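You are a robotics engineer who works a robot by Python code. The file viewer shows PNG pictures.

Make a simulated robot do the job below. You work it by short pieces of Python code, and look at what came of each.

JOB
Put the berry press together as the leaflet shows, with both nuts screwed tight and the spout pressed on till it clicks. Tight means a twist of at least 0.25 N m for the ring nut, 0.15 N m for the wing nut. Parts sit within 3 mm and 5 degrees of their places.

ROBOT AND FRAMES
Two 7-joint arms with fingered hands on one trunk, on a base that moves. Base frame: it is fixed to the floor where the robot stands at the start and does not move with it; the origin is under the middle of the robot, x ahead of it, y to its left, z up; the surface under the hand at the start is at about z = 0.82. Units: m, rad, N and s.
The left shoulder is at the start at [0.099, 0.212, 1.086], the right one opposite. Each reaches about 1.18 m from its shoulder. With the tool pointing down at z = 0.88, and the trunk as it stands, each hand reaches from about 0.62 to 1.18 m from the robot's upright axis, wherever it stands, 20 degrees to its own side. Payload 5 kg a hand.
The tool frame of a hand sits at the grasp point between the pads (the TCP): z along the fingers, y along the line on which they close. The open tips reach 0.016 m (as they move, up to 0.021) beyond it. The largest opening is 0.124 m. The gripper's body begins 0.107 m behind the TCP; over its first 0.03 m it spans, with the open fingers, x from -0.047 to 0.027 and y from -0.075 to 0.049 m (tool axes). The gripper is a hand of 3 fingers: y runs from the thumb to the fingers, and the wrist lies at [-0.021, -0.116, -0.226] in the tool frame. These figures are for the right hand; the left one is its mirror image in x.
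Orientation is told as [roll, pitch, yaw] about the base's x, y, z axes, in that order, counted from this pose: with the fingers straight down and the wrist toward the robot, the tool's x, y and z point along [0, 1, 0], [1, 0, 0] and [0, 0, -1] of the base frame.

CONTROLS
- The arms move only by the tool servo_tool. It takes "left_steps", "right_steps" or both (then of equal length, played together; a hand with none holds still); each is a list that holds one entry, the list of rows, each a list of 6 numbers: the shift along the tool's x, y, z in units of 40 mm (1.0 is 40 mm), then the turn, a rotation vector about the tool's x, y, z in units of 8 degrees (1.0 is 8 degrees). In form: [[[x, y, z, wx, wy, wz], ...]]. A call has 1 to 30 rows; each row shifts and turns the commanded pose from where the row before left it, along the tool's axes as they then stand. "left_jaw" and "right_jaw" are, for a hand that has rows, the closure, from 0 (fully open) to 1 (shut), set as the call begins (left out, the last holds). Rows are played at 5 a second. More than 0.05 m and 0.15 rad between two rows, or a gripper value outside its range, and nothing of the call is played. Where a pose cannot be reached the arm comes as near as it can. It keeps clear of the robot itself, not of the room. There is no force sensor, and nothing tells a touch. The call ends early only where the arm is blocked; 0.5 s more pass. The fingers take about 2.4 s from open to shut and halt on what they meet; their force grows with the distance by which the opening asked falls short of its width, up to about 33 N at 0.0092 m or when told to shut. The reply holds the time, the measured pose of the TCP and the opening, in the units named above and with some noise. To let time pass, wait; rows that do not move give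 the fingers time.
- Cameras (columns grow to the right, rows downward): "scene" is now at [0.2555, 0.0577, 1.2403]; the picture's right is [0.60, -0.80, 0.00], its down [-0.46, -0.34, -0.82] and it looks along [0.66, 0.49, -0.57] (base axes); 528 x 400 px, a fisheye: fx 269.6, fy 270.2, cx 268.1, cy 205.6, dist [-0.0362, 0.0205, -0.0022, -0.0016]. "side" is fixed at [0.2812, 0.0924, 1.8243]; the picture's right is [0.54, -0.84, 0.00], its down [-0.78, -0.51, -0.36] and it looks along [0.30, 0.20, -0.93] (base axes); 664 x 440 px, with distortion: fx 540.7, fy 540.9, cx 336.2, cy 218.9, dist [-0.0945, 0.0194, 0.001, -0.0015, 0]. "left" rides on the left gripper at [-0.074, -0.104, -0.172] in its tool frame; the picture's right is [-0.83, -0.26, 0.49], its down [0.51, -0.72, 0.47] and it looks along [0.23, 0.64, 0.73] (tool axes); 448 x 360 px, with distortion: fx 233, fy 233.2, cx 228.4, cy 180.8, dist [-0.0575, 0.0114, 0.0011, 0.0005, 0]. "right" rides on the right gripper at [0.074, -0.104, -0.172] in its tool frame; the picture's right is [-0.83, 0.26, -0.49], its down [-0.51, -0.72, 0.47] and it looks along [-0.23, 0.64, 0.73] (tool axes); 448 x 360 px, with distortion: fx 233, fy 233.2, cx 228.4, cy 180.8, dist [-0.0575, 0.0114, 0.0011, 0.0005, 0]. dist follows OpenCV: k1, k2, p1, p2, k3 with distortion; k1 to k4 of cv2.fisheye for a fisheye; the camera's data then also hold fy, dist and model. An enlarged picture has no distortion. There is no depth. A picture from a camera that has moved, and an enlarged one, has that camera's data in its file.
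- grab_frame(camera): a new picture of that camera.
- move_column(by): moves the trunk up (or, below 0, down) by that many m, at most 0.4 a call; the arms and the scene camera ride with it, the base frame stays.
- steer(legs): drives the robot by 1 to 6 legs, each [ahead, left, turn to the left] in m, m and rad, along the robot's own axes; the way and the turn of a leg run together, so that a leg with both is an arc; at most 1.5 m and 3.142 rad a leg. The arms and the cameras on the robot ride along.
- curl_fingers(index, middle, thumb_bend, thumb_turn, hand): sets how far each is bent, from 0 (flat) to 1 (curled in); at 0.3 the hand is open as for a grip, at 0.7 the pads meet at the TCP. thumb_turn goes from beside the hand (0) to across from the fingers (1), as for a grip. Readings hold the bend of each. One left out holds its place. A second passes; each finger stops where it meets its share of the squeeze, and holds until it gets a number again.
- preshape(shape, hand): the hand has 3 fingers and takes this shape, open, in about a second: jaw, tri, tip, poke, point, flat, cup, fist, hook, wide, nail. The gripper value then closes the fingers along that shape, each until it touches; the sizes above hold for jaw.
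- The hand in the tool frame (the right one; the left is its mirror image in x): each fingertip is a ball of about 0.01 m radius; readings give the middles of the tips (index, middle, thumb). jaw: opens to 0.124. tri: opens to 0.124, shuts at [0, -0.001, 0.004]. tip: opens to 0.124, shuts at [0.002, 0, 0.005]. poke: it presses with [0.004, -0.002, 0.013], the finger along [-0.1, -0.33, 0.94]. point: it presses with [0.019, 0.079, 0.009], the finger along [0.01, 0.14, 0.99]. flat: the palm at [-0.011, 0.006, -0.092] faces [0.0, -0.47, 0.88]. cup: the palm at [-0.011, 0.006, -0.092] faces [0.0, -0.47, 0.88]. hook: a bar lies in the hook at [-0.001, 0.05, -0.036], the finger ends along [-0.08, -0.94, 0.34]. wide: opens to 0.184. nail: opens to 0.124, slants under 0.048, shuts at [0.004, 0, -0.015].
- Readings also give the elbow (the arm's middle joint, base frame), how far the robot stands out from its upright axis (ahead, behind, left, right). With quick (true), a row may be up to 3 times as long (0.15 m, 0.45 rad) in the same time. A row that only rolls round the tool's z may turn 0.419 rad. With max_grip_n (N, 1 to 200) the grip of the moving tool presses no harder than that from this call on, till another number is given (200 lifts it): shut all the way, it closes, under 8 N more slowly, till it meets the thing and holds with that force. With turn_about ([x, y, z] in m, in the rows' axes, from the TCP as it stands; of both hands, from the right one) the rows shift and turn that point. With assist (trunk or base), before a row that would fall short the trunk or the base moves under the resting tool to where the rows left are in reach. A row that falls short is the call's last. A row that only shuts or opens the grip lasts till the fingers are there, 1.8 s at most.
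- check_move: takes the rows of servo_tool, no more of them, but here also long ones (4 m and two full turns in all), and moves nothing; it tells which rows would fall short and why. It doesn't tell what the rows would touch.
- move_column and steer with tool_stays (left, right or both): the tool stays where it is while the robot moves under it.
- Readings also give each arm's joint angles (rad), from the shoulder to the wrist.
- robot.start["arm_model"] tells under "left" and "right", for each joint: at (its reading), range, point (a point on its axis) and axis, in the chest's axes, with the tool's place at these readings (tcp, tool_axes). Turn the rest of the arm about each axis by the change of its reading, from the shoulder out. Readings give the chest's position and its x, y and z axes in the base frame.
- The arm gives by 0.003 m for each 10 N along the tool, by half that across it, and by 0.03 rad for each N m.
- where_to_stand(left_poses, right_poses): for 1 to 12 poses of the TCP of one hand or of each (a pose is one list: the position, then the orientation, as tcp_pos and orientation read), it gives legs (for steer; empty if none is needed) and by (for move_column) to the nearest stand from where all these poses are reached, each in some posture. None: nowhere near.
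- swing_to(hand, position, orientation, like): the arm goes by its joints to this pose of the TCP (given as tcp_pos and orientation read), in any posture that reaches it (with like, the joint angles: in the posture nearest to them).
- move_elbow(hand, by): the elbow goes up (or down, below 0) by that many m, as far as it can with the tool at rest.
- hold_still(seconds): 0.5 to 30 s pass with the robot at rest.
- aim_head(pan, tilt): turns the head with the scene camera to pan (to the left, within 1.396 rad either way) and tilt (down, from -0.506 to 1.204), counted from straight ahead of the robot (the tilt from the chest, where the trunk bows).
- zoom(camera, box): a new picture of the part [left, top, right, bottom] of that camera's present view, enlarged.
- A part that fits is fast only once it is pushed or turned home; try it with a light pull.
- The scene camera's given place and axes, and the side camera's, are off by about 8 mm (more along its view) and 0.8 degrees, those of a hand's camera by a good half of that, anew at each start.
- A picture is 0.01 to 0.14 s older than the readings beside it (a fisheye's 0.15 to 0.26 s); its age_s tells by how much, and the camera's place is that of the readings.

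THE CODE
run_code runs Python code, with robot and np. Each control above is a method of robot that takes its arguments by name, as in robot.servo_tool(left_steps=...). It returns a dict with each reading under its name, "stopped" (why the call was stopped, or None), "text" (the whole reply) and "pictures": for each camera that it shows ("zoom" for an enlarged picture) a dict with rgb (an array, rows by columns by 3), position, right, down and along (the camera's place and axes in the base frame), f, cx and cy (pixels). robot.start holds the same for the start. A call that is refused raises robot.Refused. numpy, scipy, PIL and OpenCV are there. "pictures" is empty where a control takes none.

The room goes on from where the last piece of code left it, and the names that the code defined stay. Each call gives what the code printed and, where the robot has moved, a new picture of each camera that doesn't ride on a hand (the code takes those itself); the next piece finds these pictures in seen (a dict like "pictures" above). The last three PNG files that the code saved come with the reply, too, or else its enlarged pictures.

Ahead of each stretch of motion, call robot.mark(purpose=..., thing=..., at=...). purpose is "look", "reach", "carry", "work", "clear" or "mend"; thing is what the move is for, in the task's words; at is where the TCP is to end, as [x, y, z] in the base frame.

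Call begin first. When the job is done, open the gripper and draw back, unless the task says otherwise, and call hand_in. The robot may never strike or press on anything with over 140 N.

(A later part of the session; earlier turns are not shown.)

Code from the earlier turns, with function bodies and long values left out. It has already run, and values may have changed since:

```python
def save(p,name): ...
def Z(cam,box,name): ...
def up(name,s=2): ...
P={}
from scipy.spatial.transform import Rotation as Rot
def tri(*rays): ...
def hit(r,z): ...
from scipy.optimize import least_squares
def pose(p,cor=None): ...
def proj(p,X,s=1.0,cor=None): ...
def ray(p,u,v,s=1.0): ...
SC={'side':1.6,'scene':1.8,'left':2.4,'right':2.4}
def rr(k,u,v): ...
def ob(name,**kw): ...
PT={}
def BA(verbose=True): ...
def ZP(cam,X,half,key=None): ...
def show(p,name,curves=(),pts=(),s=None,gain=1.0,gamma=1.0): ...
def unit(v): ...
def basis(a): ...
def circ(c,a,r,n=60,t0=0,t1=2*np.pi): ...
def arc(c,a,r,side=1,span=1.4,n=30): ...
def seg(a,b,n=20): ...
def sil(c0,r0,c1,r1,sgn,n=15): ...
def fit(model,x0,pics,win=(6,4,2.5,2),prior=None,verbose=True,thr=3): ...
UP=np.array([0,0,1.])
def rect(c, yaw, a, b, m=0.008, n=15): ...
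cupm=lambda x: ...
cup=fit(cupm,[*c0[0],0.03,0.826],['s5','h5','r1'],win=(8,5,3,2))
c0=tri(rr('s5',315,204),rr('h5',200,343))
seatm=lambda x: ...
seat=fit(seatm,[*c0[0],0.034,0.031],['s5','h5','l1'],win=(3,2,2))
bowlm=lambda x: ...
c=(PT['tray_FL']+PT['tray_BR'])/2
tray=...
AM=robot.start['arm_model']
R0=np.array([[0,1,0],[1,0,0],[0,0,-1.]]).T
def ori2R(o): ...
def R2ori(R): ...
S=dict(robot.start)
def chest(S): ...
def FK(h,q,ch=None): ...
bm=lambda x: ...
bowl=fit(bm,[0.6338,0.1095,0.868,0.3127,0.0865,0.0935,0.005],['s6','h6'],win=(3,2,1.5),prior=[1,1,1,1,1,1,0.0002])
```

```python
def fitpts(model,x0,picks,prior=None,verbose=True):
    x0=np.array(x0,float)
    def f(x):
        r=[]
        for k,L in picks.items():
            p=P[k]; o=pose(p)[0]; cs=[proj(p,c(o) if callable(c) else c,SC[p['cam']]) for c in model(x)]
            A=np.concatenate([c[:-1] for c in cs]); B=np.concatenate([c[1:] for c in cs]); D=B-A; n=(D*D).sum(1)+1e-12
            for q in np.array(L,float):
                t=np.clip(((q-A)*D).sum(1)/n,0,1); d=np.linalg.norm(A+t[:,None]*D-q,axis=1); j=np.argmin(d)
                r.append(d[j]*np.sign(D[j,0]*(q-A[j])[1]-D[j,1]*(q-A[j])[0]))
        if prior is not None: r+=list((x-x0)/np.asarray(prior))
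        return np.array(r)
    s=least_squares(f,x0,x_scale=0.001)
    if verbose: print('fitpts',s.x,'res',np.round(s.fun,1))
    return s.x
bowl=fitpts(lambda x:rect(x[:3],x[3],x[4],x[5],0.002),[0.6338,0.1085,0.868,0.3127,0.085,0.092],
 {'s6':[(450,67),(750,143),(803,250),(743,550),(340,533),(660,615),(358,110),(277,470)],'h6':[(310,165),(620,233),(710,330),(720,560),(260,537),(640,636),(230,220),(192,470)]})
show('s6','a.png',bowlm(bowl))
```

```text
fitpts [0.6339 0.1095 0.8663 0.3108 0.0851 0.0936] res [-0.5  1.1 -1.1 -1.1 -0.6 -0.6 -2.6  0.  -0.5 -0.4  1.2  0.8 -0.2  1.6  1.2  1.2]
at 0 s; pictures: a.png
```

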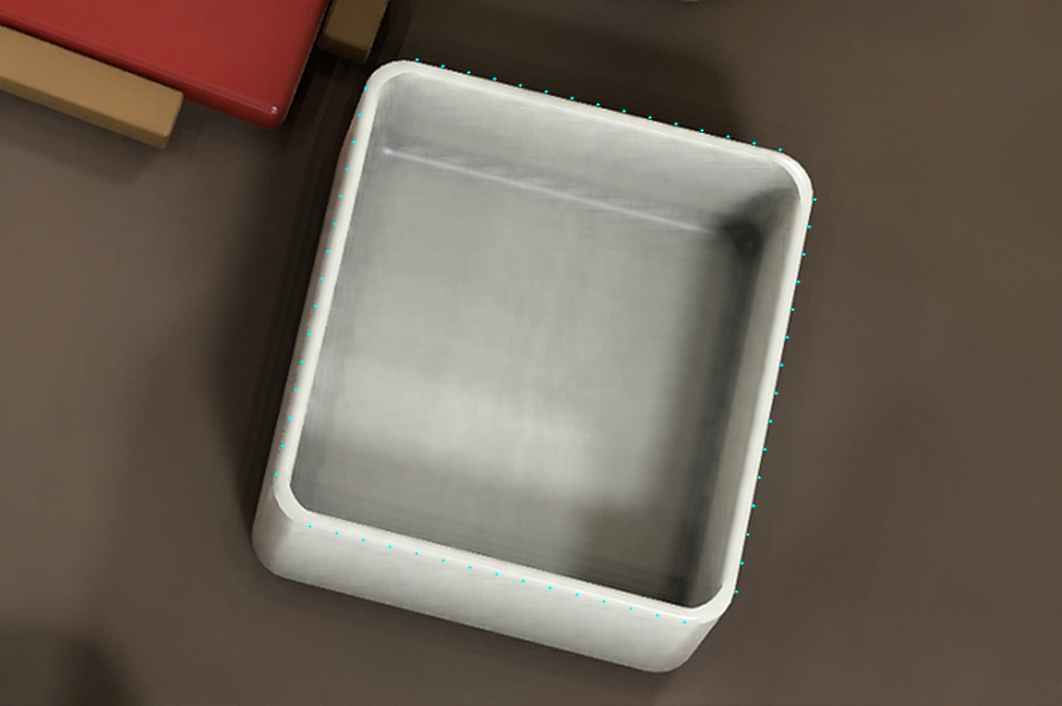

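```python
ZP('side',[0.477,0.45,0.90],0.066,'s7'); ZP('scene',[0.477,0.45,0.89],0.08,'h7'); ZP('left',[0.477,0.45,0.90],0.07,'l7')
show('s7','a.png'); show('h7','b.png',gamma=0.8); show('l7','c.png')
```

```text
at 0 s; pictures: a.png, b.png, c.png
```

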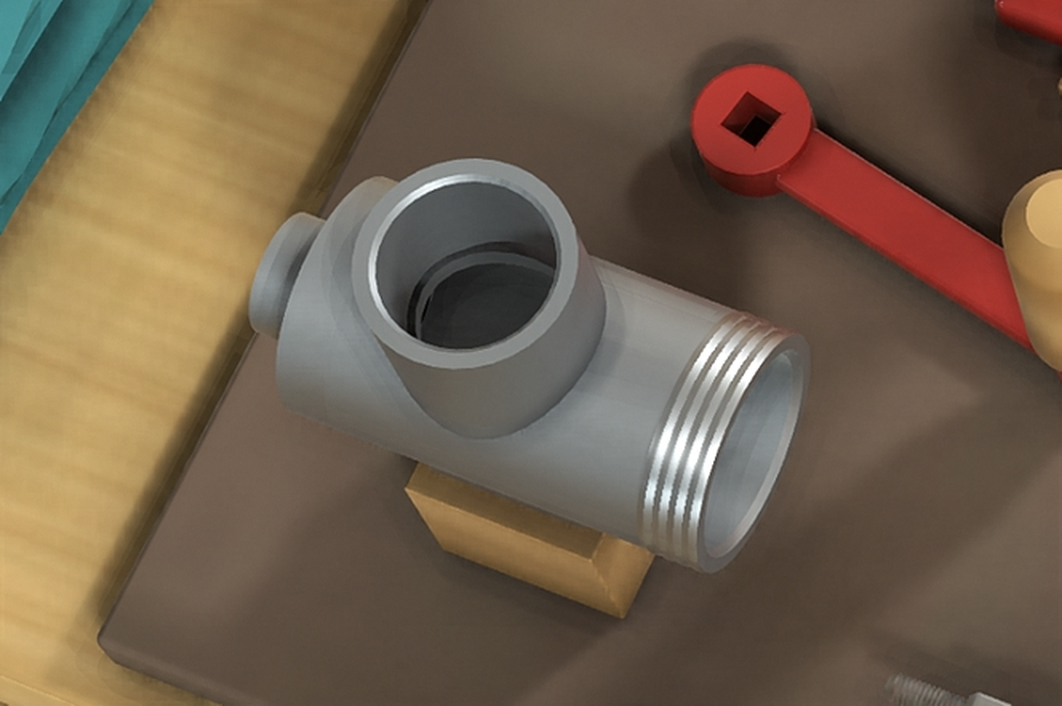

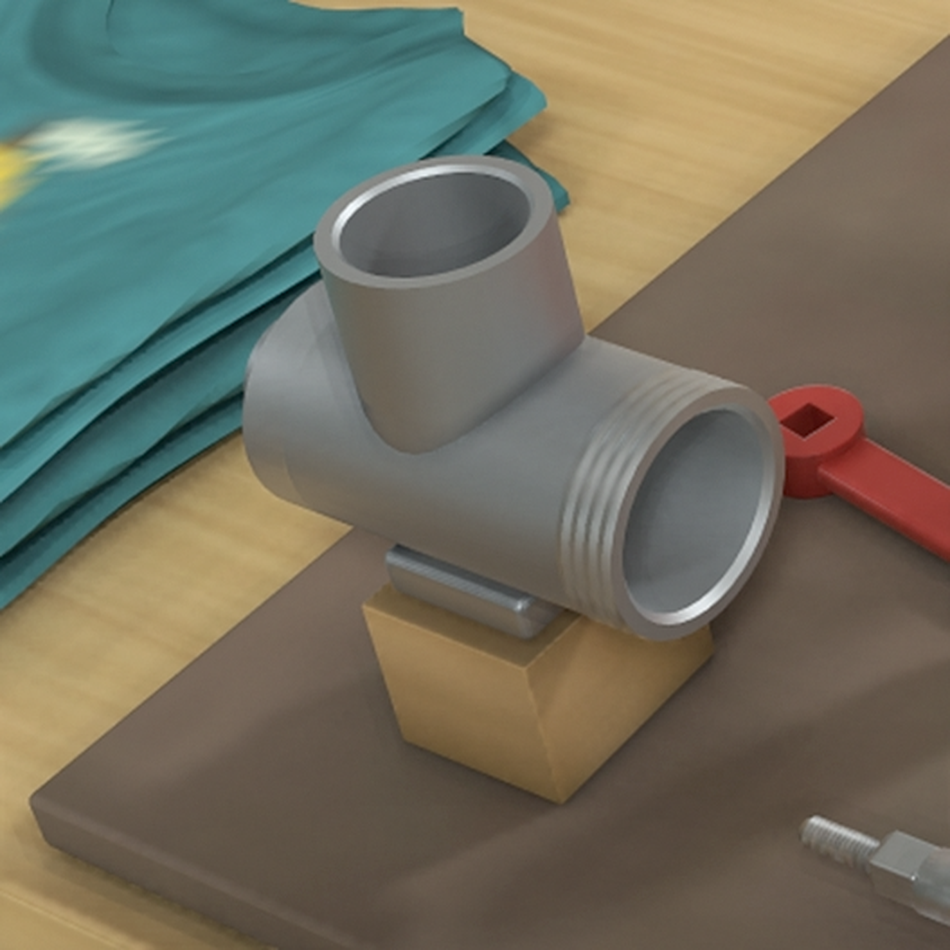

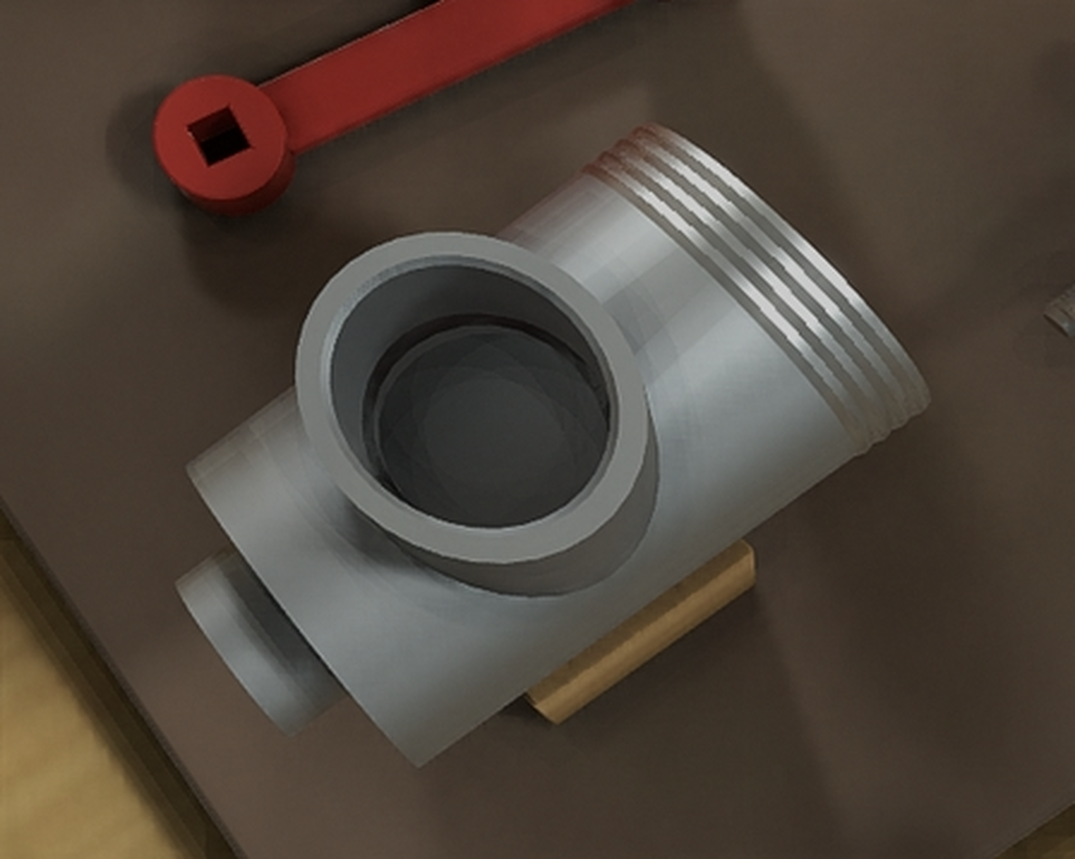

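```python
def UW(yaw): return np.array([np.sin(yaw),-np.cos(yaw),0]),np.array([np.cos(yaw),np.sin(yaw),0])
# body frame: origin on barrel axis under neck
def bodym(x):
    c=x[:3]; u,w=UW(x[3]); hn,rn,rb,lf,lb,lboss,rboss=x[4:11]
    return [circ(c+UP*hn,UP,rn,90),circ(c+u*lf,u,rb,90),sil(c-u*lb,rb,c+u*lf,rb,1),sil(c-u*lb,rb,c+u*lf,rb,-1),circ(c-u*lb,u,rb,90),circ(c-u*lboss,u,rboss,60)]
body=fitpts(bodym,[0.475,0.4554,0.895,0.2,0.05,0.02,0.024,0.05,0.035,0.047,0.012],
 {'s7':[(470,158),(579,250),(460,367),(354,265),(808,365),(712,572),(785,500),(650,280),(360,437),(277,380),(330,220),(251,300),(280,228)],
  'h7':[(470,156),(315,245),(410,290),(554,205),(738,385),(783,460),(665,641),(608,570),(650,357),(330,517),(244,420),(260,345)],
  'l7':[(445,232),(296,390),(495,561),(647,420),(520,220),(240,428),(480,723),(800,494),(195,480),(410,755),(185,600),(280,722),(800,232)]})
show('l7','a.png',bodym(body))
ZP('side',[0.492,0.28,0.845],0.08,'s8'); ZP('scene',[0.492,0.29,0.845],0.13,'h8')
show('s8','b.png'); show('h8','c.png')
```

```text
fitpts [0.4752 0.4553 0.8937 0.1929 0.0504 0.0202 0.0236 0.049  0.0372 0.0497 0.0114] res [ 1.4  0.7 -1.8 -1.8 -4.  -1.7 10.7  0.8 -1.   0.4 -0.4  0.4  2.   0.8 -2.2  0.3  2.5 -2.8 -2.  -0.1  3.1 -1.2 -0.5 -0.7 -1.2 -1.3  1.9  0.5 -0.7  1.9  2.3
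  1.8  0.9  1.  -0.4  0.9 -1.8  1.4]
at 0 s; pictures: a.png, b.png, c.png
```

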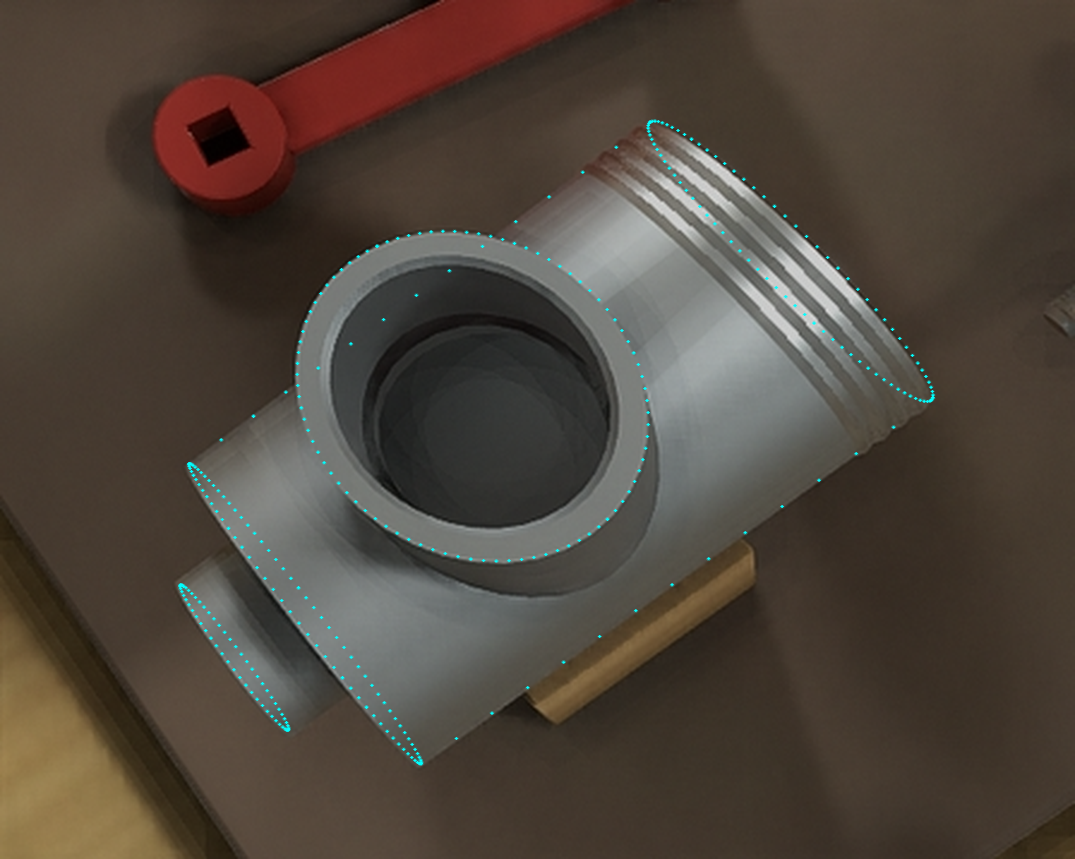

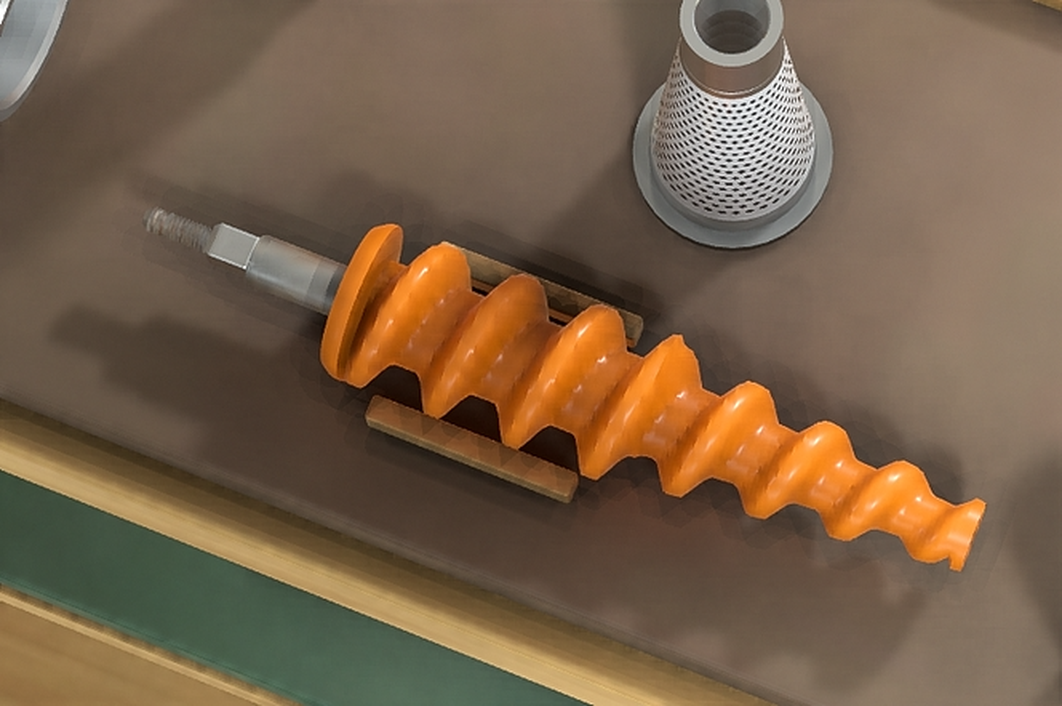

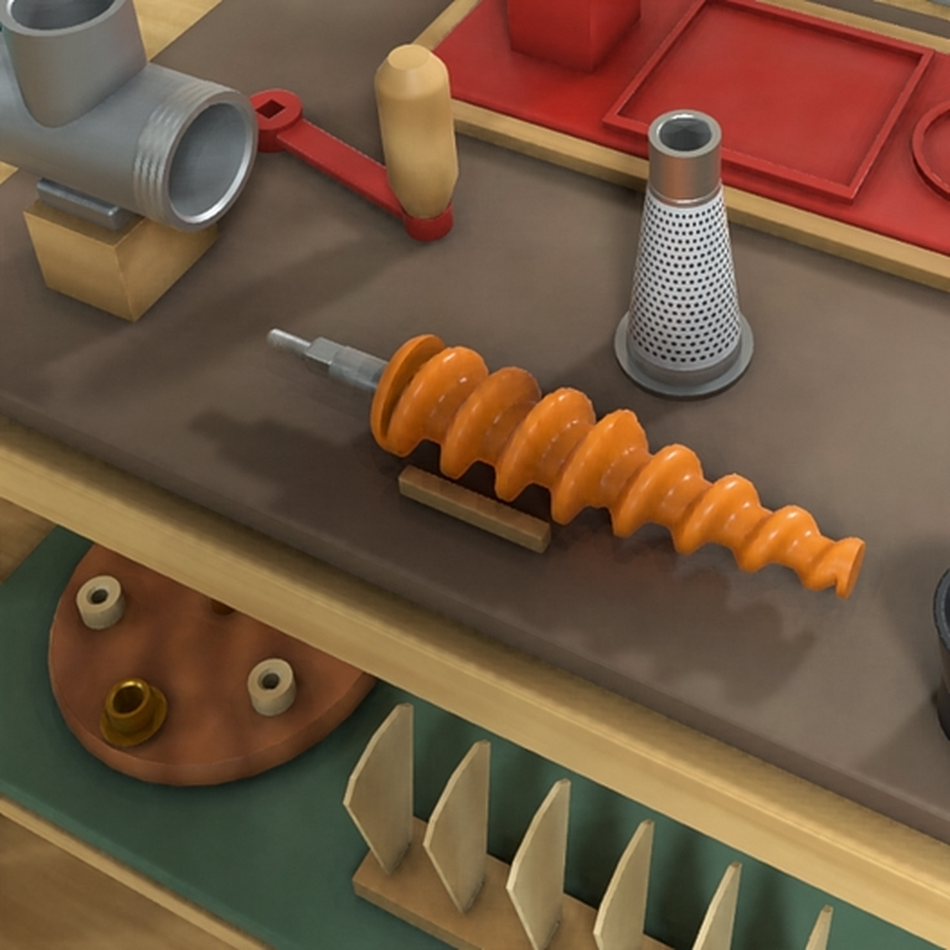

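```python
A0=tri(rr('s8',148,219),rr('h8',271,336),rr('l2',830,387)); A1=tri(rr('s8',971,535),rr('h8',855,568)); print(A0,A1)
A0=A0[0];A1=A1[0]; au=unit(A1-A0); print(au,np.linalg.norm(A1-A0),np.arctan2(au[0],-au[1]))
def axprof(k,uv,A0,au):
    o,d=rr(k,*uv); n=unit(np.cross(d,au)); r=(o-A0)@n
    t=np.linalg.lstsq(np.stack([au,-d],1),o-A0,rcond=None)[0][0]; return round(t,4),round(r,4)
for uv in [(160,208),(152,232),(220,224),(207,254),(261,237),(246,270),(270,236),(250,280),(347,266),(327,314),(393,224),(335,378),(448,242),(433,416),(525,275),(513,448),(606,306),(592,478),(678,335),(675,496),(752,382),(760,518),(828,421),(841,540),(905,461),(925,563),(981,499),(958,570),(640,456),(715,393),(718,478)]:
    print(uv,axprof('s8',uv,A0,au),end='; ')
print()
def scrm(x):
    c=x[:3]; z=lambda h:c+UP*h
    return [circ(z(0),UP,x[3],60),circ(z(-x[4]),UP,x[5],90),sil(z(-0.021),x[6],z(-x[4]+0.005),x[7],1),sil(z(-0.021),x[6],z(-x[4]+0.005),x[7],-1)]
scr=fitpts(scrm,[0.5609,0.2726,0.9227,0.0115,0.093,0.023,0.0118,0.019],
 {'h8':[(685,110),(648,133),(721,135),(684,157),(615,350),(753,352),(685,393),(645,210),(631,320),(725,210),(738,320)],
  's8':[(680,15),(784,17),(732,67),(633,152),(832,155),(732,247)],'l1':[(1000,368),(934,410),(1003,452),(819,615),(945,692),(1056,620),(908,490),(855,580)]})
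ZP('side',[0.56,0.04,0.84],0.085,'s9'); ZP('scene',[0.56,0.04,0.84],0.12,'h9')
show('s9','a.png',gamma=0.8); show('h9','b.png',gamma=0.8)
```

```text
(array([0.4711, 0.374 , 0.845 ]), [0.0007, 0.0002, 0.0007]) (array([0.5098, 0.1755, 0.8462]), [0.0004, 0.0004])
[ 0.1912 -0.9815  0.006 ] 0.2022735677376853 0.19237245411672477
(160, 208) (np.float64(0.0017), np.float64(-0.0026)); (152, 232) (np.float64(0.0021), np.float64(0.0032)); (220, 224) (np.float64(0.0162), np.float64(-0.0041)); (207, 254) (np.float64(0.016), np.float64(0.0033)); (261, 237) (np.float64(0.0263), np.float64(-0.0047)); (246, 270) (np.float64(0.0258), np.float64(0.0035)); (270, 236) (np.float64(0.0281), np.float64(-0.0057)); (250, 280) (np.float64(0.0276), np.float64(0.0053)); (347, 266) (np.float64(0.0474), np.float64(-0.0057)); (327, 314) (np.float64(0.0471), np.float64(0.0061)); (393, 224) (np.float64(0.0538), np.float64(-0.0183)); (335, 378) (np.float64(0.0544), np.float64(0.019)); (448, 242) (np.float64(0.0672), np.float64(-0.019)); (433, 416) (np.float64(0.0786), np.float64(0.0189)); (525, 275) (np.float64(0.0865), np.float64(-0.0183)); (513, 448) (np.float64(0.0984), np.float64(0.0191)); (606, 306) (np.float64(0.1064), np.float64(-0.0183)); (592, 478) (np.float64(0.1176), np.float64(0.0189)); (678, 335) (np.float64(0.1242), np.float64(-0.018)); (675, 496) (np.float64(0.1367), np.float64(0.0159)); (752, 382) (np.float64(0.1437), np.float64(-0.0141)); (760, 518) (np.float64(0.1563), np.float64(0.0136)); (828, 421) (np.float64(0.1629), np.float64(-0.0121)); (841, 540) (np.float64(0.1751), np.float64(0.0116)); (905, 461) (np.float64(0.1822), np.float64(-0.01)); (925, 563) (np.float64(0.1945), np.float64(0.0096)); (981, 499) (np.float64(0.2011), np.float64(-0.0081)); (958, 570) (np.float64(0.2019), np.float64(0.0084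)); (640, 456) (np.float64(0.126), np.float64(0.0104)); (715, 393) (np.float64(0.1367), np.float64(-0.0088)); (718, 478) (np.float64(0.1443), np.float64(0.0087)); 
fitpts [0.5609 0.2723 0.9223 0.0112 0.0914 0.0235 0.0107 0.0182] res [-0.6 -0.1  0.2 -0.1  0.6  1.1 -0.8  1.4  0.1 -3.  -1.1  0.6 -0.2  0.9  0.2 -1.4  0.3 -0.1  0.1 -1.2  2.4 -1.1 -1.3 -3.  -0.5]
at 0 s; pictures: a.png, b.png
```

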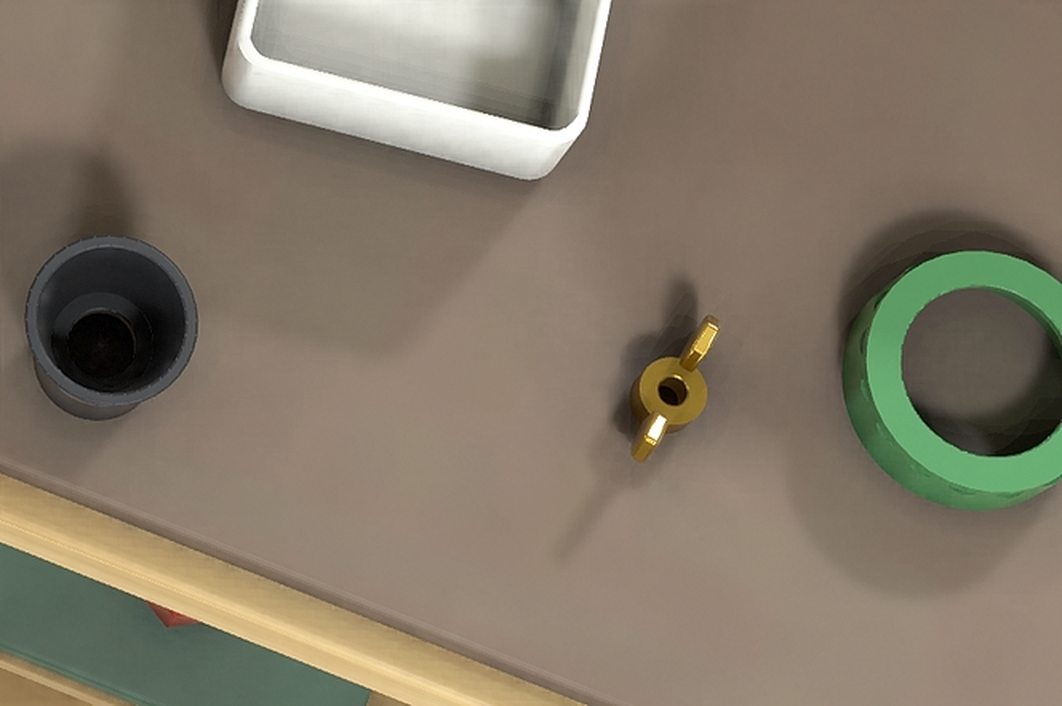

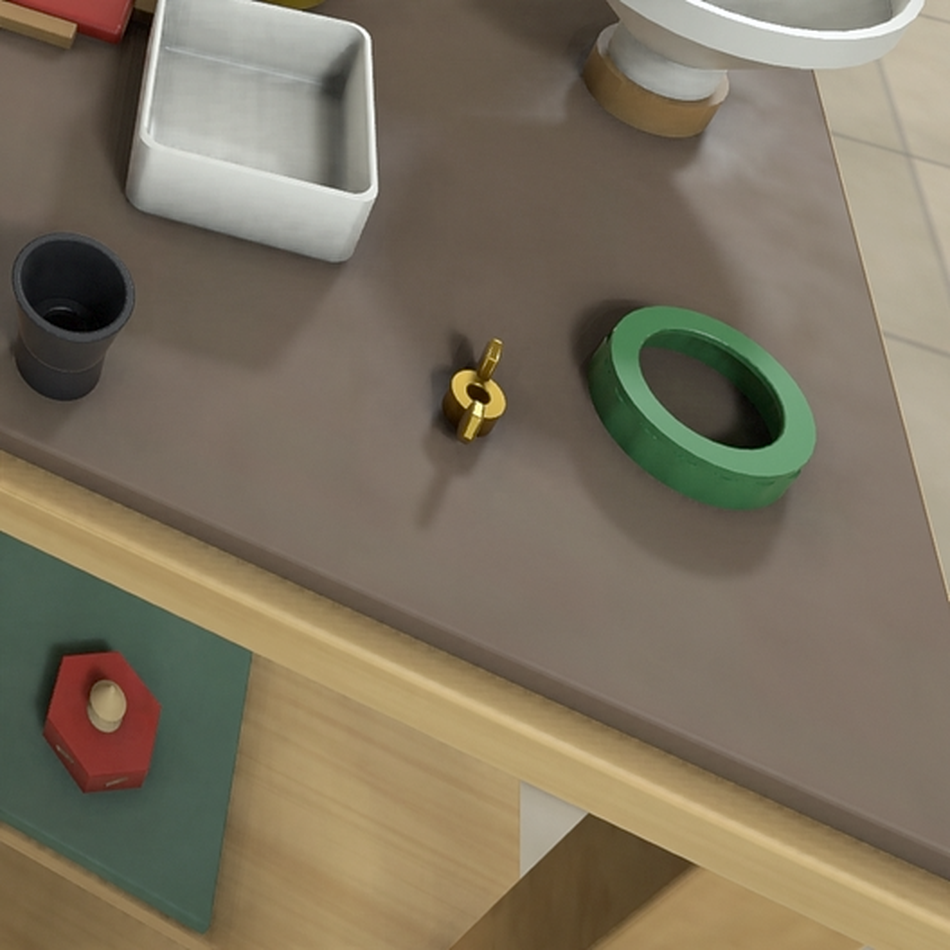

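```python
def spm(x):
    c=x[:3]; return [circ(c,UP,x[3],60),circ(c-UP*x[4],UP,x[5],60)]
spout=fitpts(spm,[0.508,0.128,0.868,0.018,0.042,0.014],{'s9':[(110,236),(25,320),(197,322),(112,406),(100,420),(45,393)],'h9':[(65,234),(12,275),(134,295),(85,338),(62,400),(22,375),(97,380)]})
def rgm(x):
    c=x[:3]; return [circ(c,UP,x[3],60),circ(c,UP,x[4],60),circ(c-UP*x[5],UP,x[6],60)]
ring=fitpts(rgm,[0.615,-0.05,0.847,0.029,0.019,0.02,0.03],{'s9':[(980,251),(867,360),(995,490),(902,365),(980,288),(997,457),(843,380),(975,510)],
  's3':[(649,595),(629,590)],'h9':[(665,306),(611,355),(760,476),(816,435),(640,358),(750,448),(783,422),(675,329),(590,372),(745,509),(650,470)]})
print('wing hub',tri(rr('s9',672,390),rr('h9',479,395)),'tips',tri(rr('s9',708,324),rr('h9',494,347)),tri(rr('s9',651,440),rr('h9',474,419)))
def hpm(x):
    c=x[:3]; return [circ(c,UP,x[3],90),circ(c-UP*x[4],UP,x[3],90)]
hop=fitpts(hpm,[0.765,-0.02,0.92,0.056,0.01],{'s3':[(710,101),(590,205),(735,348),(820,315),(582,220),(725,360)],'h3':[(520,128),(435,175),(660,305),(747,260),(640,160),(650,331),(426,195)],'r1':[(790,308),(952,500),(755,684),(597,500)]})
for nm,a,b,c in [('h1',(748,91),(811,404),(228,107)),('h2',(782,113),(838,418),(250,147)),('h3',(757,146),(805,439),(209,166)),('h4',(723,124),(779,424),(187,127))]:
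    print(nm,tri(rr('s7',*a),rr('h7',*b),rr('l7',*c)))
print('block top',tri(rr('s7',406,488),rr('h7',363,606),rr('l7',555,721)),tri(rr('s7',593,560),rr('h7',524,667),rr('l7',754,575)),'foot',tri(rr('s7',622,618),rr('h7',562,802)))
print('mat corner',tri(rr('s7',99,637),rr('h7',30,799),rr('l2',551,815)))
ZP('side',[0.553,0.43,0.86],0.066,'s10'); ZP('scene',[0.553,0.42,0.86],0.08,'h10'); ZP('scene',[0.76,-0.02,0.87],0.085,'h11')
show('s10','a.png'); show('h10','b.png',gamma=0.8); show('h11','c.png',gamma=0.9)
```

```text
fitpts [0.5052 0.1275 0.8716 0.02   0.0447 0.0146] res [ 0.7  0.5 -0.2 -0.5  0.3  1.2 -0.7 -0.8  0.7 -0.9 -0.7 -1.2  0.4]
fitpts [ 0.6135 -0.0531  0.847   0.0287  0.0202  0.0173  0.03  ] res [ 1.2 -0.4 -1.9  0.6 -0.8  1.1  0.1  0.1 -0.5 -1.5  0.3  0.7  0.1  0.6  0.  -0.2  0.1 -0.  -1.3  1.4 -0.6]
wing hub (array([0.571 , 0.0068, 0.8392]), [0.0004, 0.0004]) tips (array([0.5884, 0.0074, 0.8439]), [0.0006, 0.0006]) (array([0.5556, 0.0066, 0.847 ]), [0.0001, 0.0001])
fitpts [ 0.7667 -0.0207  0.9216  0.0581  0.0158] res [ 1.8  1.8 -0.7 -2.4 -0.3  0.4  0.9 -1.7  1.4  0.5 -0.1 -0.2 -0.9  2.  -2.2  2.8 -2.5]
h1 (array([0.5555, 0.4672, 0.8459]), [0.0034, 0.0019, 0.0024])
h2 (array([0.5557, 0.4645, 0.8385]), [0.003, 0.0029, 0.0058])
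h3 (array([0.5534, 0.4715, 0.8302]), [0.0033, 0.0021, 0.0027])
h4 (array([0.5532, 0.4741, 0.8381]), [0.0025, 0.0025, 0.005])
block top (array([0.4478, 0.469 , 0.8645]), [0.0013, 0.0008, 0.0018]) (array([0.456 , 0.4323, 0.8624]), [0.0014, 0.0012, 0.0025]) foot (array([0.4568, 0.4317, 0.8274]), [0.0001, 0.0001])
mat corner (array([0.3975, 0.5163, 0.826 ]), [0.0005, 0.0005, 0.0004])
at 0 s; pictures: a.png, b.png, c.png
```

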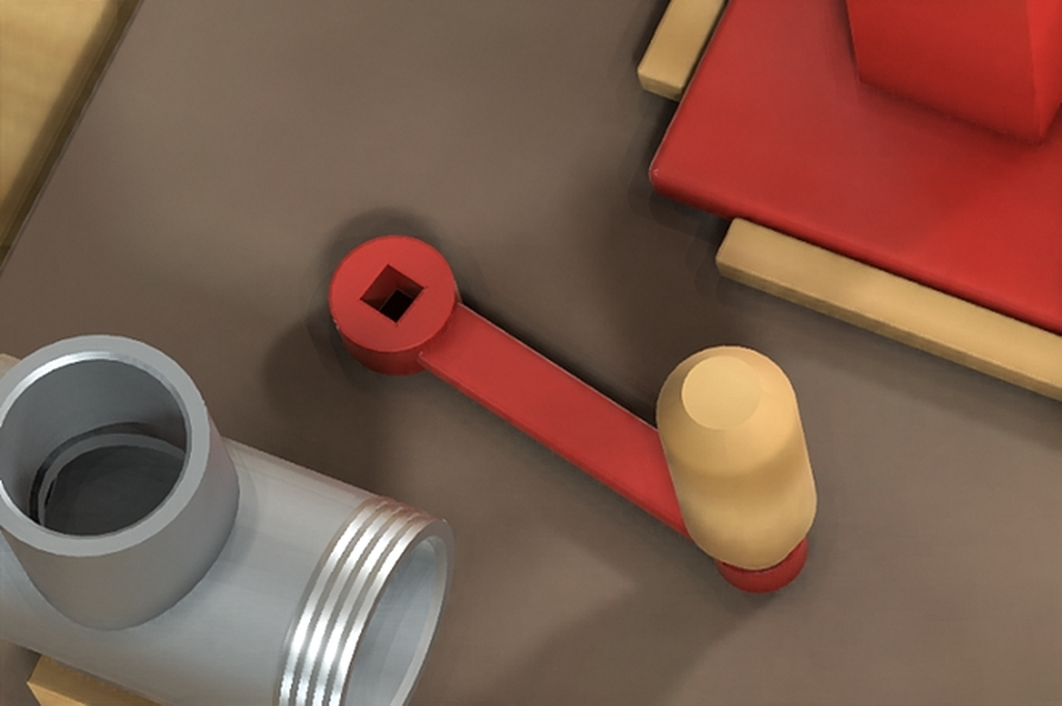

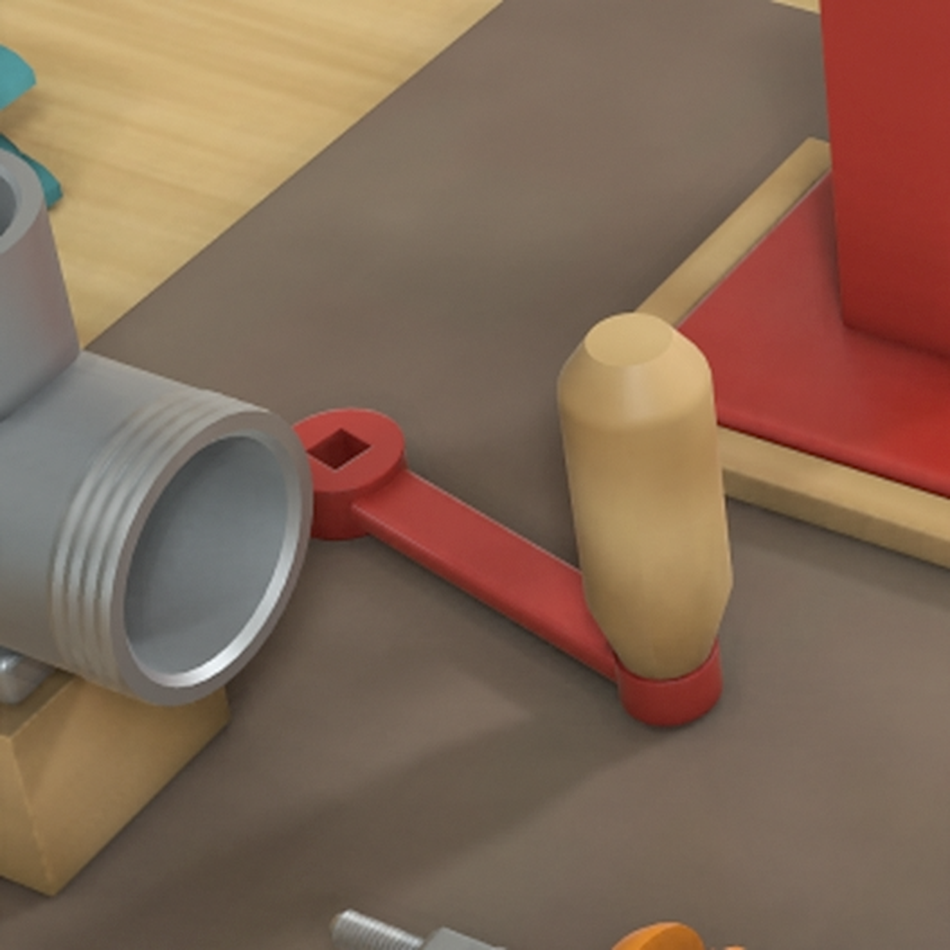

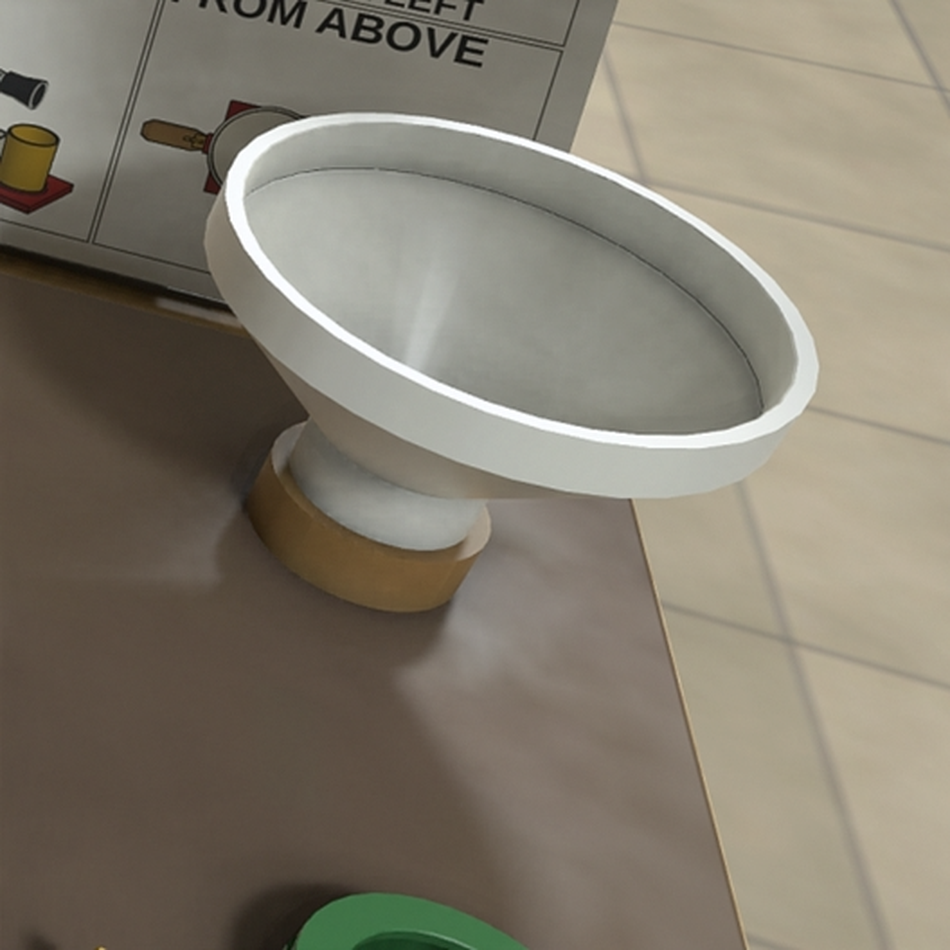

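```python
def rodr(a,t):
    K=np.array([[0,-a[2],a[1]],[a[2],0,-a[0]],[-a[1],a[0],0]]); return np.eye(3)+np.sin(t)*K+(1-np.cos(t))*K@K
_AM={h:(np.array(AM[h]['point']),np.array([unit(a) for a in AM[h]['axis']]),np.array(AM[h]['at']),np.array(AM[h]['tcp']),np.array(AM[h]['tool_axes']).T,np.array(AM[h]['range'])) for h in AM}
def FK(h,q,ch=None):
    PP,AX,at,tcp,TA,_=_AM[h]; cp,cR=ch or chest(S); R=cR.copy(); t=cp.copy(); pts=np.zeros((7,3)); axs=np.zeros((7,3))
    for i in range(7):
        p=PP[i]; pts[i]=R@p+t; axs[i]=R@AX[i]; Ri=rodr(AX[i],q[i]-at[i]); t=t+R@(p-Ri@p); R=R@Ri
    return R@tcp+t,R@TA,pts,axs
def IK(h,p,R,q0,ch=None,it=60,k=0.15):
    rng=_AM[h][5]; q=np.array(q0,float); mid=rng.mean(1); half=(rng[:,1]-rng[:,0])/2
    for n in range(it):
        pp,RR,pts,axs=FK(h,q,ch); e=np.r_[p-pp,0.3*Rot.from_matrix(R@RR.T).as_rotvec()]
        J=np.vstack([np.cross(axs,pp-pts).T,0.3*axs.T]); Ji=J.T@np.linalg.inv(J@J.T+1e-4*np.eye(6))
        g=-np.sign(q-mid)*np.exp(-(half-np.abs(q-mid))/0.3)*(k if n<it-8 else 0)
        dq=Ji@e+(np.eye(7)-Ji@J)@g; dq*=min(1,0.4/max(1e-9,np.abs(dq).max())); q=np.clip(q+dq,rng[:,0],rng[:,1])
    pp,RR,pts,axs=FK(h,q,ch); err=np.linalg.norm(p-pp)+0.3*np.linalg.norm(Rot.from_matrix(R@RR.T).as_rotvec())
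    return q,err,float(np.min(half-np.abs(q-mid))),pts
YAW=0.2; U,W=UW(YAW); O=np.array([0.666,0.405,0.964]); D2R=np.pi/180
def Rdown(yaw,pitch=0): return rodr(UP,yaw)@R0@rodr(np.array([1.,0,0]),pitch)
def Rax(h,phi):
    # axial pose; phi = wrist angle: 0 near side, 90 top, 180 far
    z=-U if h=='right' else U; y=W*np.cos(phi*D2R)-UP*np.sin(phi*D2R); return np.array([np.cross(y,z),y,z]).T
poses=[('right','bowl pick',[0.634,0.1095,0.86],Rdown(107.8*D2R)),('right','bowl lift',[0.66,0.2,0.96],Rdown(60*D2R)),('right','bowl place',[0.683,0.318,0.87],Rdown(YAW)),
('right','cup',[0.7466,0.1364,0.89],Rdown(YAW)),('left','body pick',[0.475,0.455,0.90],Rdown(YAW)),('left','body lift',[0.475,0.455,0.96],Rdown(YAW)),('left','body over',O+UP*0.06,Rdown(YAW)),
('right','auger pick',[0.5,0.227,0.855],Rdown(YAW)),('right','auger in0',O+U*0.21,Rdown(YAW)),('right','auger in1',O+U*0.075,Rdown(YAW)),
('right','screen pick',[0.561,0.272,0.92],Rdown(45*D2R)),('right','screen on0',O+U*0.23,Rax('right',30)),('right','ring pick',[0.6135,-0.053,0.85],Rdown(30*D2R)),('right','spout pick',[0.505,0.1275,0.86],Rdown(45*D2R))]
poses+=[('right','ring %d'%a,O+U*0.06,Rax('right',a)) for a in (-20,0,45,90,135,160,180)]
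poses+=[('left','crank pick %d'%a,[0.554,0.469,0.85],Rdown(a*D2R)) for a in (0,-45,-90,-135,-180)]
poses+=[('left','wing %d'%a,O-U*0.085,Rax('left',a)) for a in (-30,0,45,90,135,160,180)]
poses+=[('left','wing pick',[0.571,0.007,0.85],Rdown(-90*D2R)),('right','hopper pick',[0.767,-0.02,0.92],Rdown(20*D2R)),('right','hopper over',O+UP*0.17,Rdown(60*D2R))]
def survey(ch,poses=poses):
    for h,n,p,R in poses:
        q,e,m,pts=IK(h,np.array(p,float),R,S[h+'_joint angles'],ch)
        print(f'{h:5s} {n:15s} err {e:.3f} margin {m:.2f}',np.round(q,2),'elbow',np.round(pts[3],2))
survey(chest(S))
```

```text
right bowl pick       err 0.000 margin 0.69 [ 1.91  0.45 -1.21  1.8   1.73 -1.31 -0.61] elbow [ 0.53 -0.39  0.97]
right bowl lift       err 0.000 margin 0.66 [ 2.1   0.32 -1.24  1.85  1.27 -1.3   0.47] elbow [ 0.56 -0.33  1.05]
right bowl place      err 0.000 margin 0.39 [ 2.2  -0.02 -1.55  1.64  0.93 -1.52  1.47] elbow [ 0.58 -0.17  1.09]
right cup             err 0.000 margin 0.51 [ 2.13  0.34 -1.43  1.83  0.92 -1.5   1.26] elbow [ 0.56 -0.34  1.06]
left  body pick       err 0.000 margin 0.00 [-0.1   1.17  1.04  2.51  1.14 -1.5   0.75] elbow [0.01 0.66 0.96]
left  body lift       err 0.000 margin 0.03 [-0.07  1.24  1.16  2.48  1.28 -1.58  0.77] elbow [0.03 0.67 0.98]
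left  body over       err 0.000 margin 0.40 [ 0.31  1.91  0.52  2.12  1.41 -1.16  1.  ] elbow [0.18 0.66 1.24]
right auger pick      err 0.000 margin 0.34 [ 2.37  0.07 -1.7   2.18  1.03 -1.6   1.93] elbow [ 0.57 -0.21  1.16]
right auger in0       err 0.000 margin 0.48 [ 2.32  0.23 -1.48  1.8   1.08 -1.53  1.37] elbow [ 0.57 -0.28  1.15]
right auger in1       err 0.000 margin 0.36 [ 2.36 -0.05 -1.51  1.59  1.09 -1.53  1.44] elbow [ 0.57 -0.15  1.16]
right screen pick     err 0.000 margin 0.51 [ 2.18  0.16 -1.42  2.01  1.05 -1.39  1.07] elbow [ 0.58 -0.26  1.08]
right screen on0      err 0.000 margin 0.56 [ 1.35  0.35 -0.68  1.96  1.11 -0.96  1.8 ] elbow [ 0.42 -0.36  0.76]
right ring pick       err 0.000 margin 0.19 [ 1.8   0.84 -1.15  2.32  0.96 -1.41  0.86] elbow [ 0.42 -0.55  0.96]
right spout pick      err 0.000 margin 0.15 [ 2.03  0.47 -1.41  2.36  0.95 -1.43  1.09] elbow [ 0.54 -0.4   1.01]
right ring -20        err 0.000 margin 0.54 [ 1.32  0.13 -0.92  1.77  0.88 -0.26  1.11] elbow [ 0.42 -0.25  0.73]
right ring 0          err 0.000 margin 0.53 [ 1.34  0.13 -0.9   1.84  0.68 -0.54  1.61] elbow [ 0.43 -0.25  0.74]
right ring 45         err 0.000 margin 0.54 [ 1.53  0.14 -0.93  1.83  0.95 -1.02  2.24] elbow [ 0.49 -0.25  0.81]
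right ring 90         err 0.000 margin 0.37 [ 1.75  0.14 -1.01  1.61  1.54 -1.22  2.63] elbow [ 0.54 -0.25  0.9 ]
right ring 135        err 0.000 margin 0.20 [ 2.01  0.14 -1.34  1.31  2.37 -1.24  2.81] elbow [ 0.57 -0.24  1.  ]
right ring 160        err 0.000 margin 0.02 [ 2.01  0.09 -1.39  1.16  2.67 -1.36  2.98] elbow [ 0.57 -0.22  1.  ]
right ring 180        err 0.058 margin 0.00 [ 2.01  0.06 -1.47  1.07  2.86 -1.42  3.  ] elbow [ 0.57 -0.21  1.  ]
left  crank pick 0    err 0.000 margin 0.20 [ 0.13  1.21  0.67  2.31  1.12 -1.32  0.51] elbow [0.05 0.67 0.94]
left  crank pick -45  err 0.000 margin 0.43 [ 0.23  1.25  0.6   2.09  1.67 -1.28 -0.45] elbow [0.07 0.67 0.95]
left  crank pick -90  err 0.000 margin 0.56 [ 0.85  1.48 -0.17  1.87  2.11 -1.45 -1.27] elbow [0.15 0.69 1.04]
left  crank pick -135 err 0.000 margin 0.14 [ 1.78  1.35 -1.09  1.77  2.11 -1.87 -1.85] elbow [0.23 0.67 1.04]
left  crank pick -180 err 0.000 margin 0.26 [-0.16  2.07  0.52  1.83  2.15 -1.74 -2.66] elbow [0.3  0.62 1.24]
left  wing -30        err 0.000 margin 0.73 [ 0.76  0.55  0.62  1.68  2.13 -1.21  0.02] elbow [0.18 0.48 0.7 ]
left  wing 0          err 0.000 margin 0.72 [ 0.6   0.74  0.59  1.79  2.   -1.1   0.59] elbow [0.12 0.55 0.75]
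left  wing 45         err 0.000 margin 0.73 [ 0.46  1.09  0.51  1.79  2.02 -1.21  1.34] elbow [0.1  0.64 0.88]
left  wing 90         err 0.000 margin 0.35 [ 0.15  1.6   0.44  1.6   2.51 -1.35  1.69] elbow [0.14 0.69 1.1 ]
left  wing 135        err 0.000 margin 0.08 [-0.52  1.8   0.98  1.34  2.78 -1.8   2.18] elbow [0.23 0.67 1.12]
left  wing 160        err 0.034 margin 0.00 [-0.84  1.87  1.28  1.2   2.86 -2.01  2.57] elbow [0.27 0.66 1.09]
left  wing 180        err 0.109 margin 0.00 [ 1.39  1.06 -0.44  1.12  2.76 -2.01 -2.93] elbow [0.29 0.62 0.93]
left  wing pick       err 0.000 margin 0.20 [-0.6   2.36  1.14  2.15  1.93 -0.68 -0.41] elbow [0.45 0.52 1.19]
right hopper pick     err 0.000 margin 0.57 [ 2.02  0.64 -1.21  1.93  1.02 -1.43  0.87] elbow [ 0.5  -0.47  1.02]
right hopper over     err 0.000 margin 0.27 [ 2.44 -0.13 -1.25  1.28  1.46 -1.32  0.42] elbow [ 0.55 -0.12  1.21]
at 0 s; pictures: none, as the robot has not moved
```

```python
def pl(h,names): return [[*map(float,p),*map(float,R2ori(R))] for hh,n,p,R in poses if hh==h and n in names]
L=pl('left',['body pick','body lift','body over','crank pick -90','crank pick -135','wing -30','wing 45','wing 90','wing 135','wing pick'])
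Rr=pl('right',['bowl pick','bowl place','auger pick','auger in1','screen pick','ring pick','spout pick','ring -20','ring 90','ring 135','ring 160','hopper over'])
print(robot.where_to_stand(left_poses=L,right_poses=Rr)['text'])
print(robot.where_to_stand(left_poses=L[:3])['text'])
print(robot.where_to_stand(right_poses=Rr)['text'])
P['s11']=Z('side',[0,0,260,172],'a.png');P['s11']['cam']='side'; show('s11','a.png')
P['h12']=Z('scene',[80,20,240,180],'b.png');P['h12']['cam']='scene'; show('h12','b.png')
```

```text
code21:3: UserWarning: Gimbal lock detected. Setting third angle to zero since it is not possible to uniquely determine all angles.
  L=pl('left',['body pick','body lift','body over','crank pick -90','crank pick -135','wing -30','wing 45','wing 90','wing 135','wing pick'])
code21:4: UserWarning: Gimbal lock detected. Setting third angle to zero since it is not possible to uniquely determine all angles.
  Rr=pl('right',['bowl pick','bowl place','auger pick','auger in1','screen pick','ring pick','spout pick','ring -20','ring 90','ring 135','ring 160','hopper over'])
legs: [[0.0, 0.0, 0.262]]
by: 0.0
legs: []
by: 0.0
legs: [[0.075, 0.0, 0.0]]
by: 0.0
at 0 s; pictures: scene, side, a.png, b.png
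```

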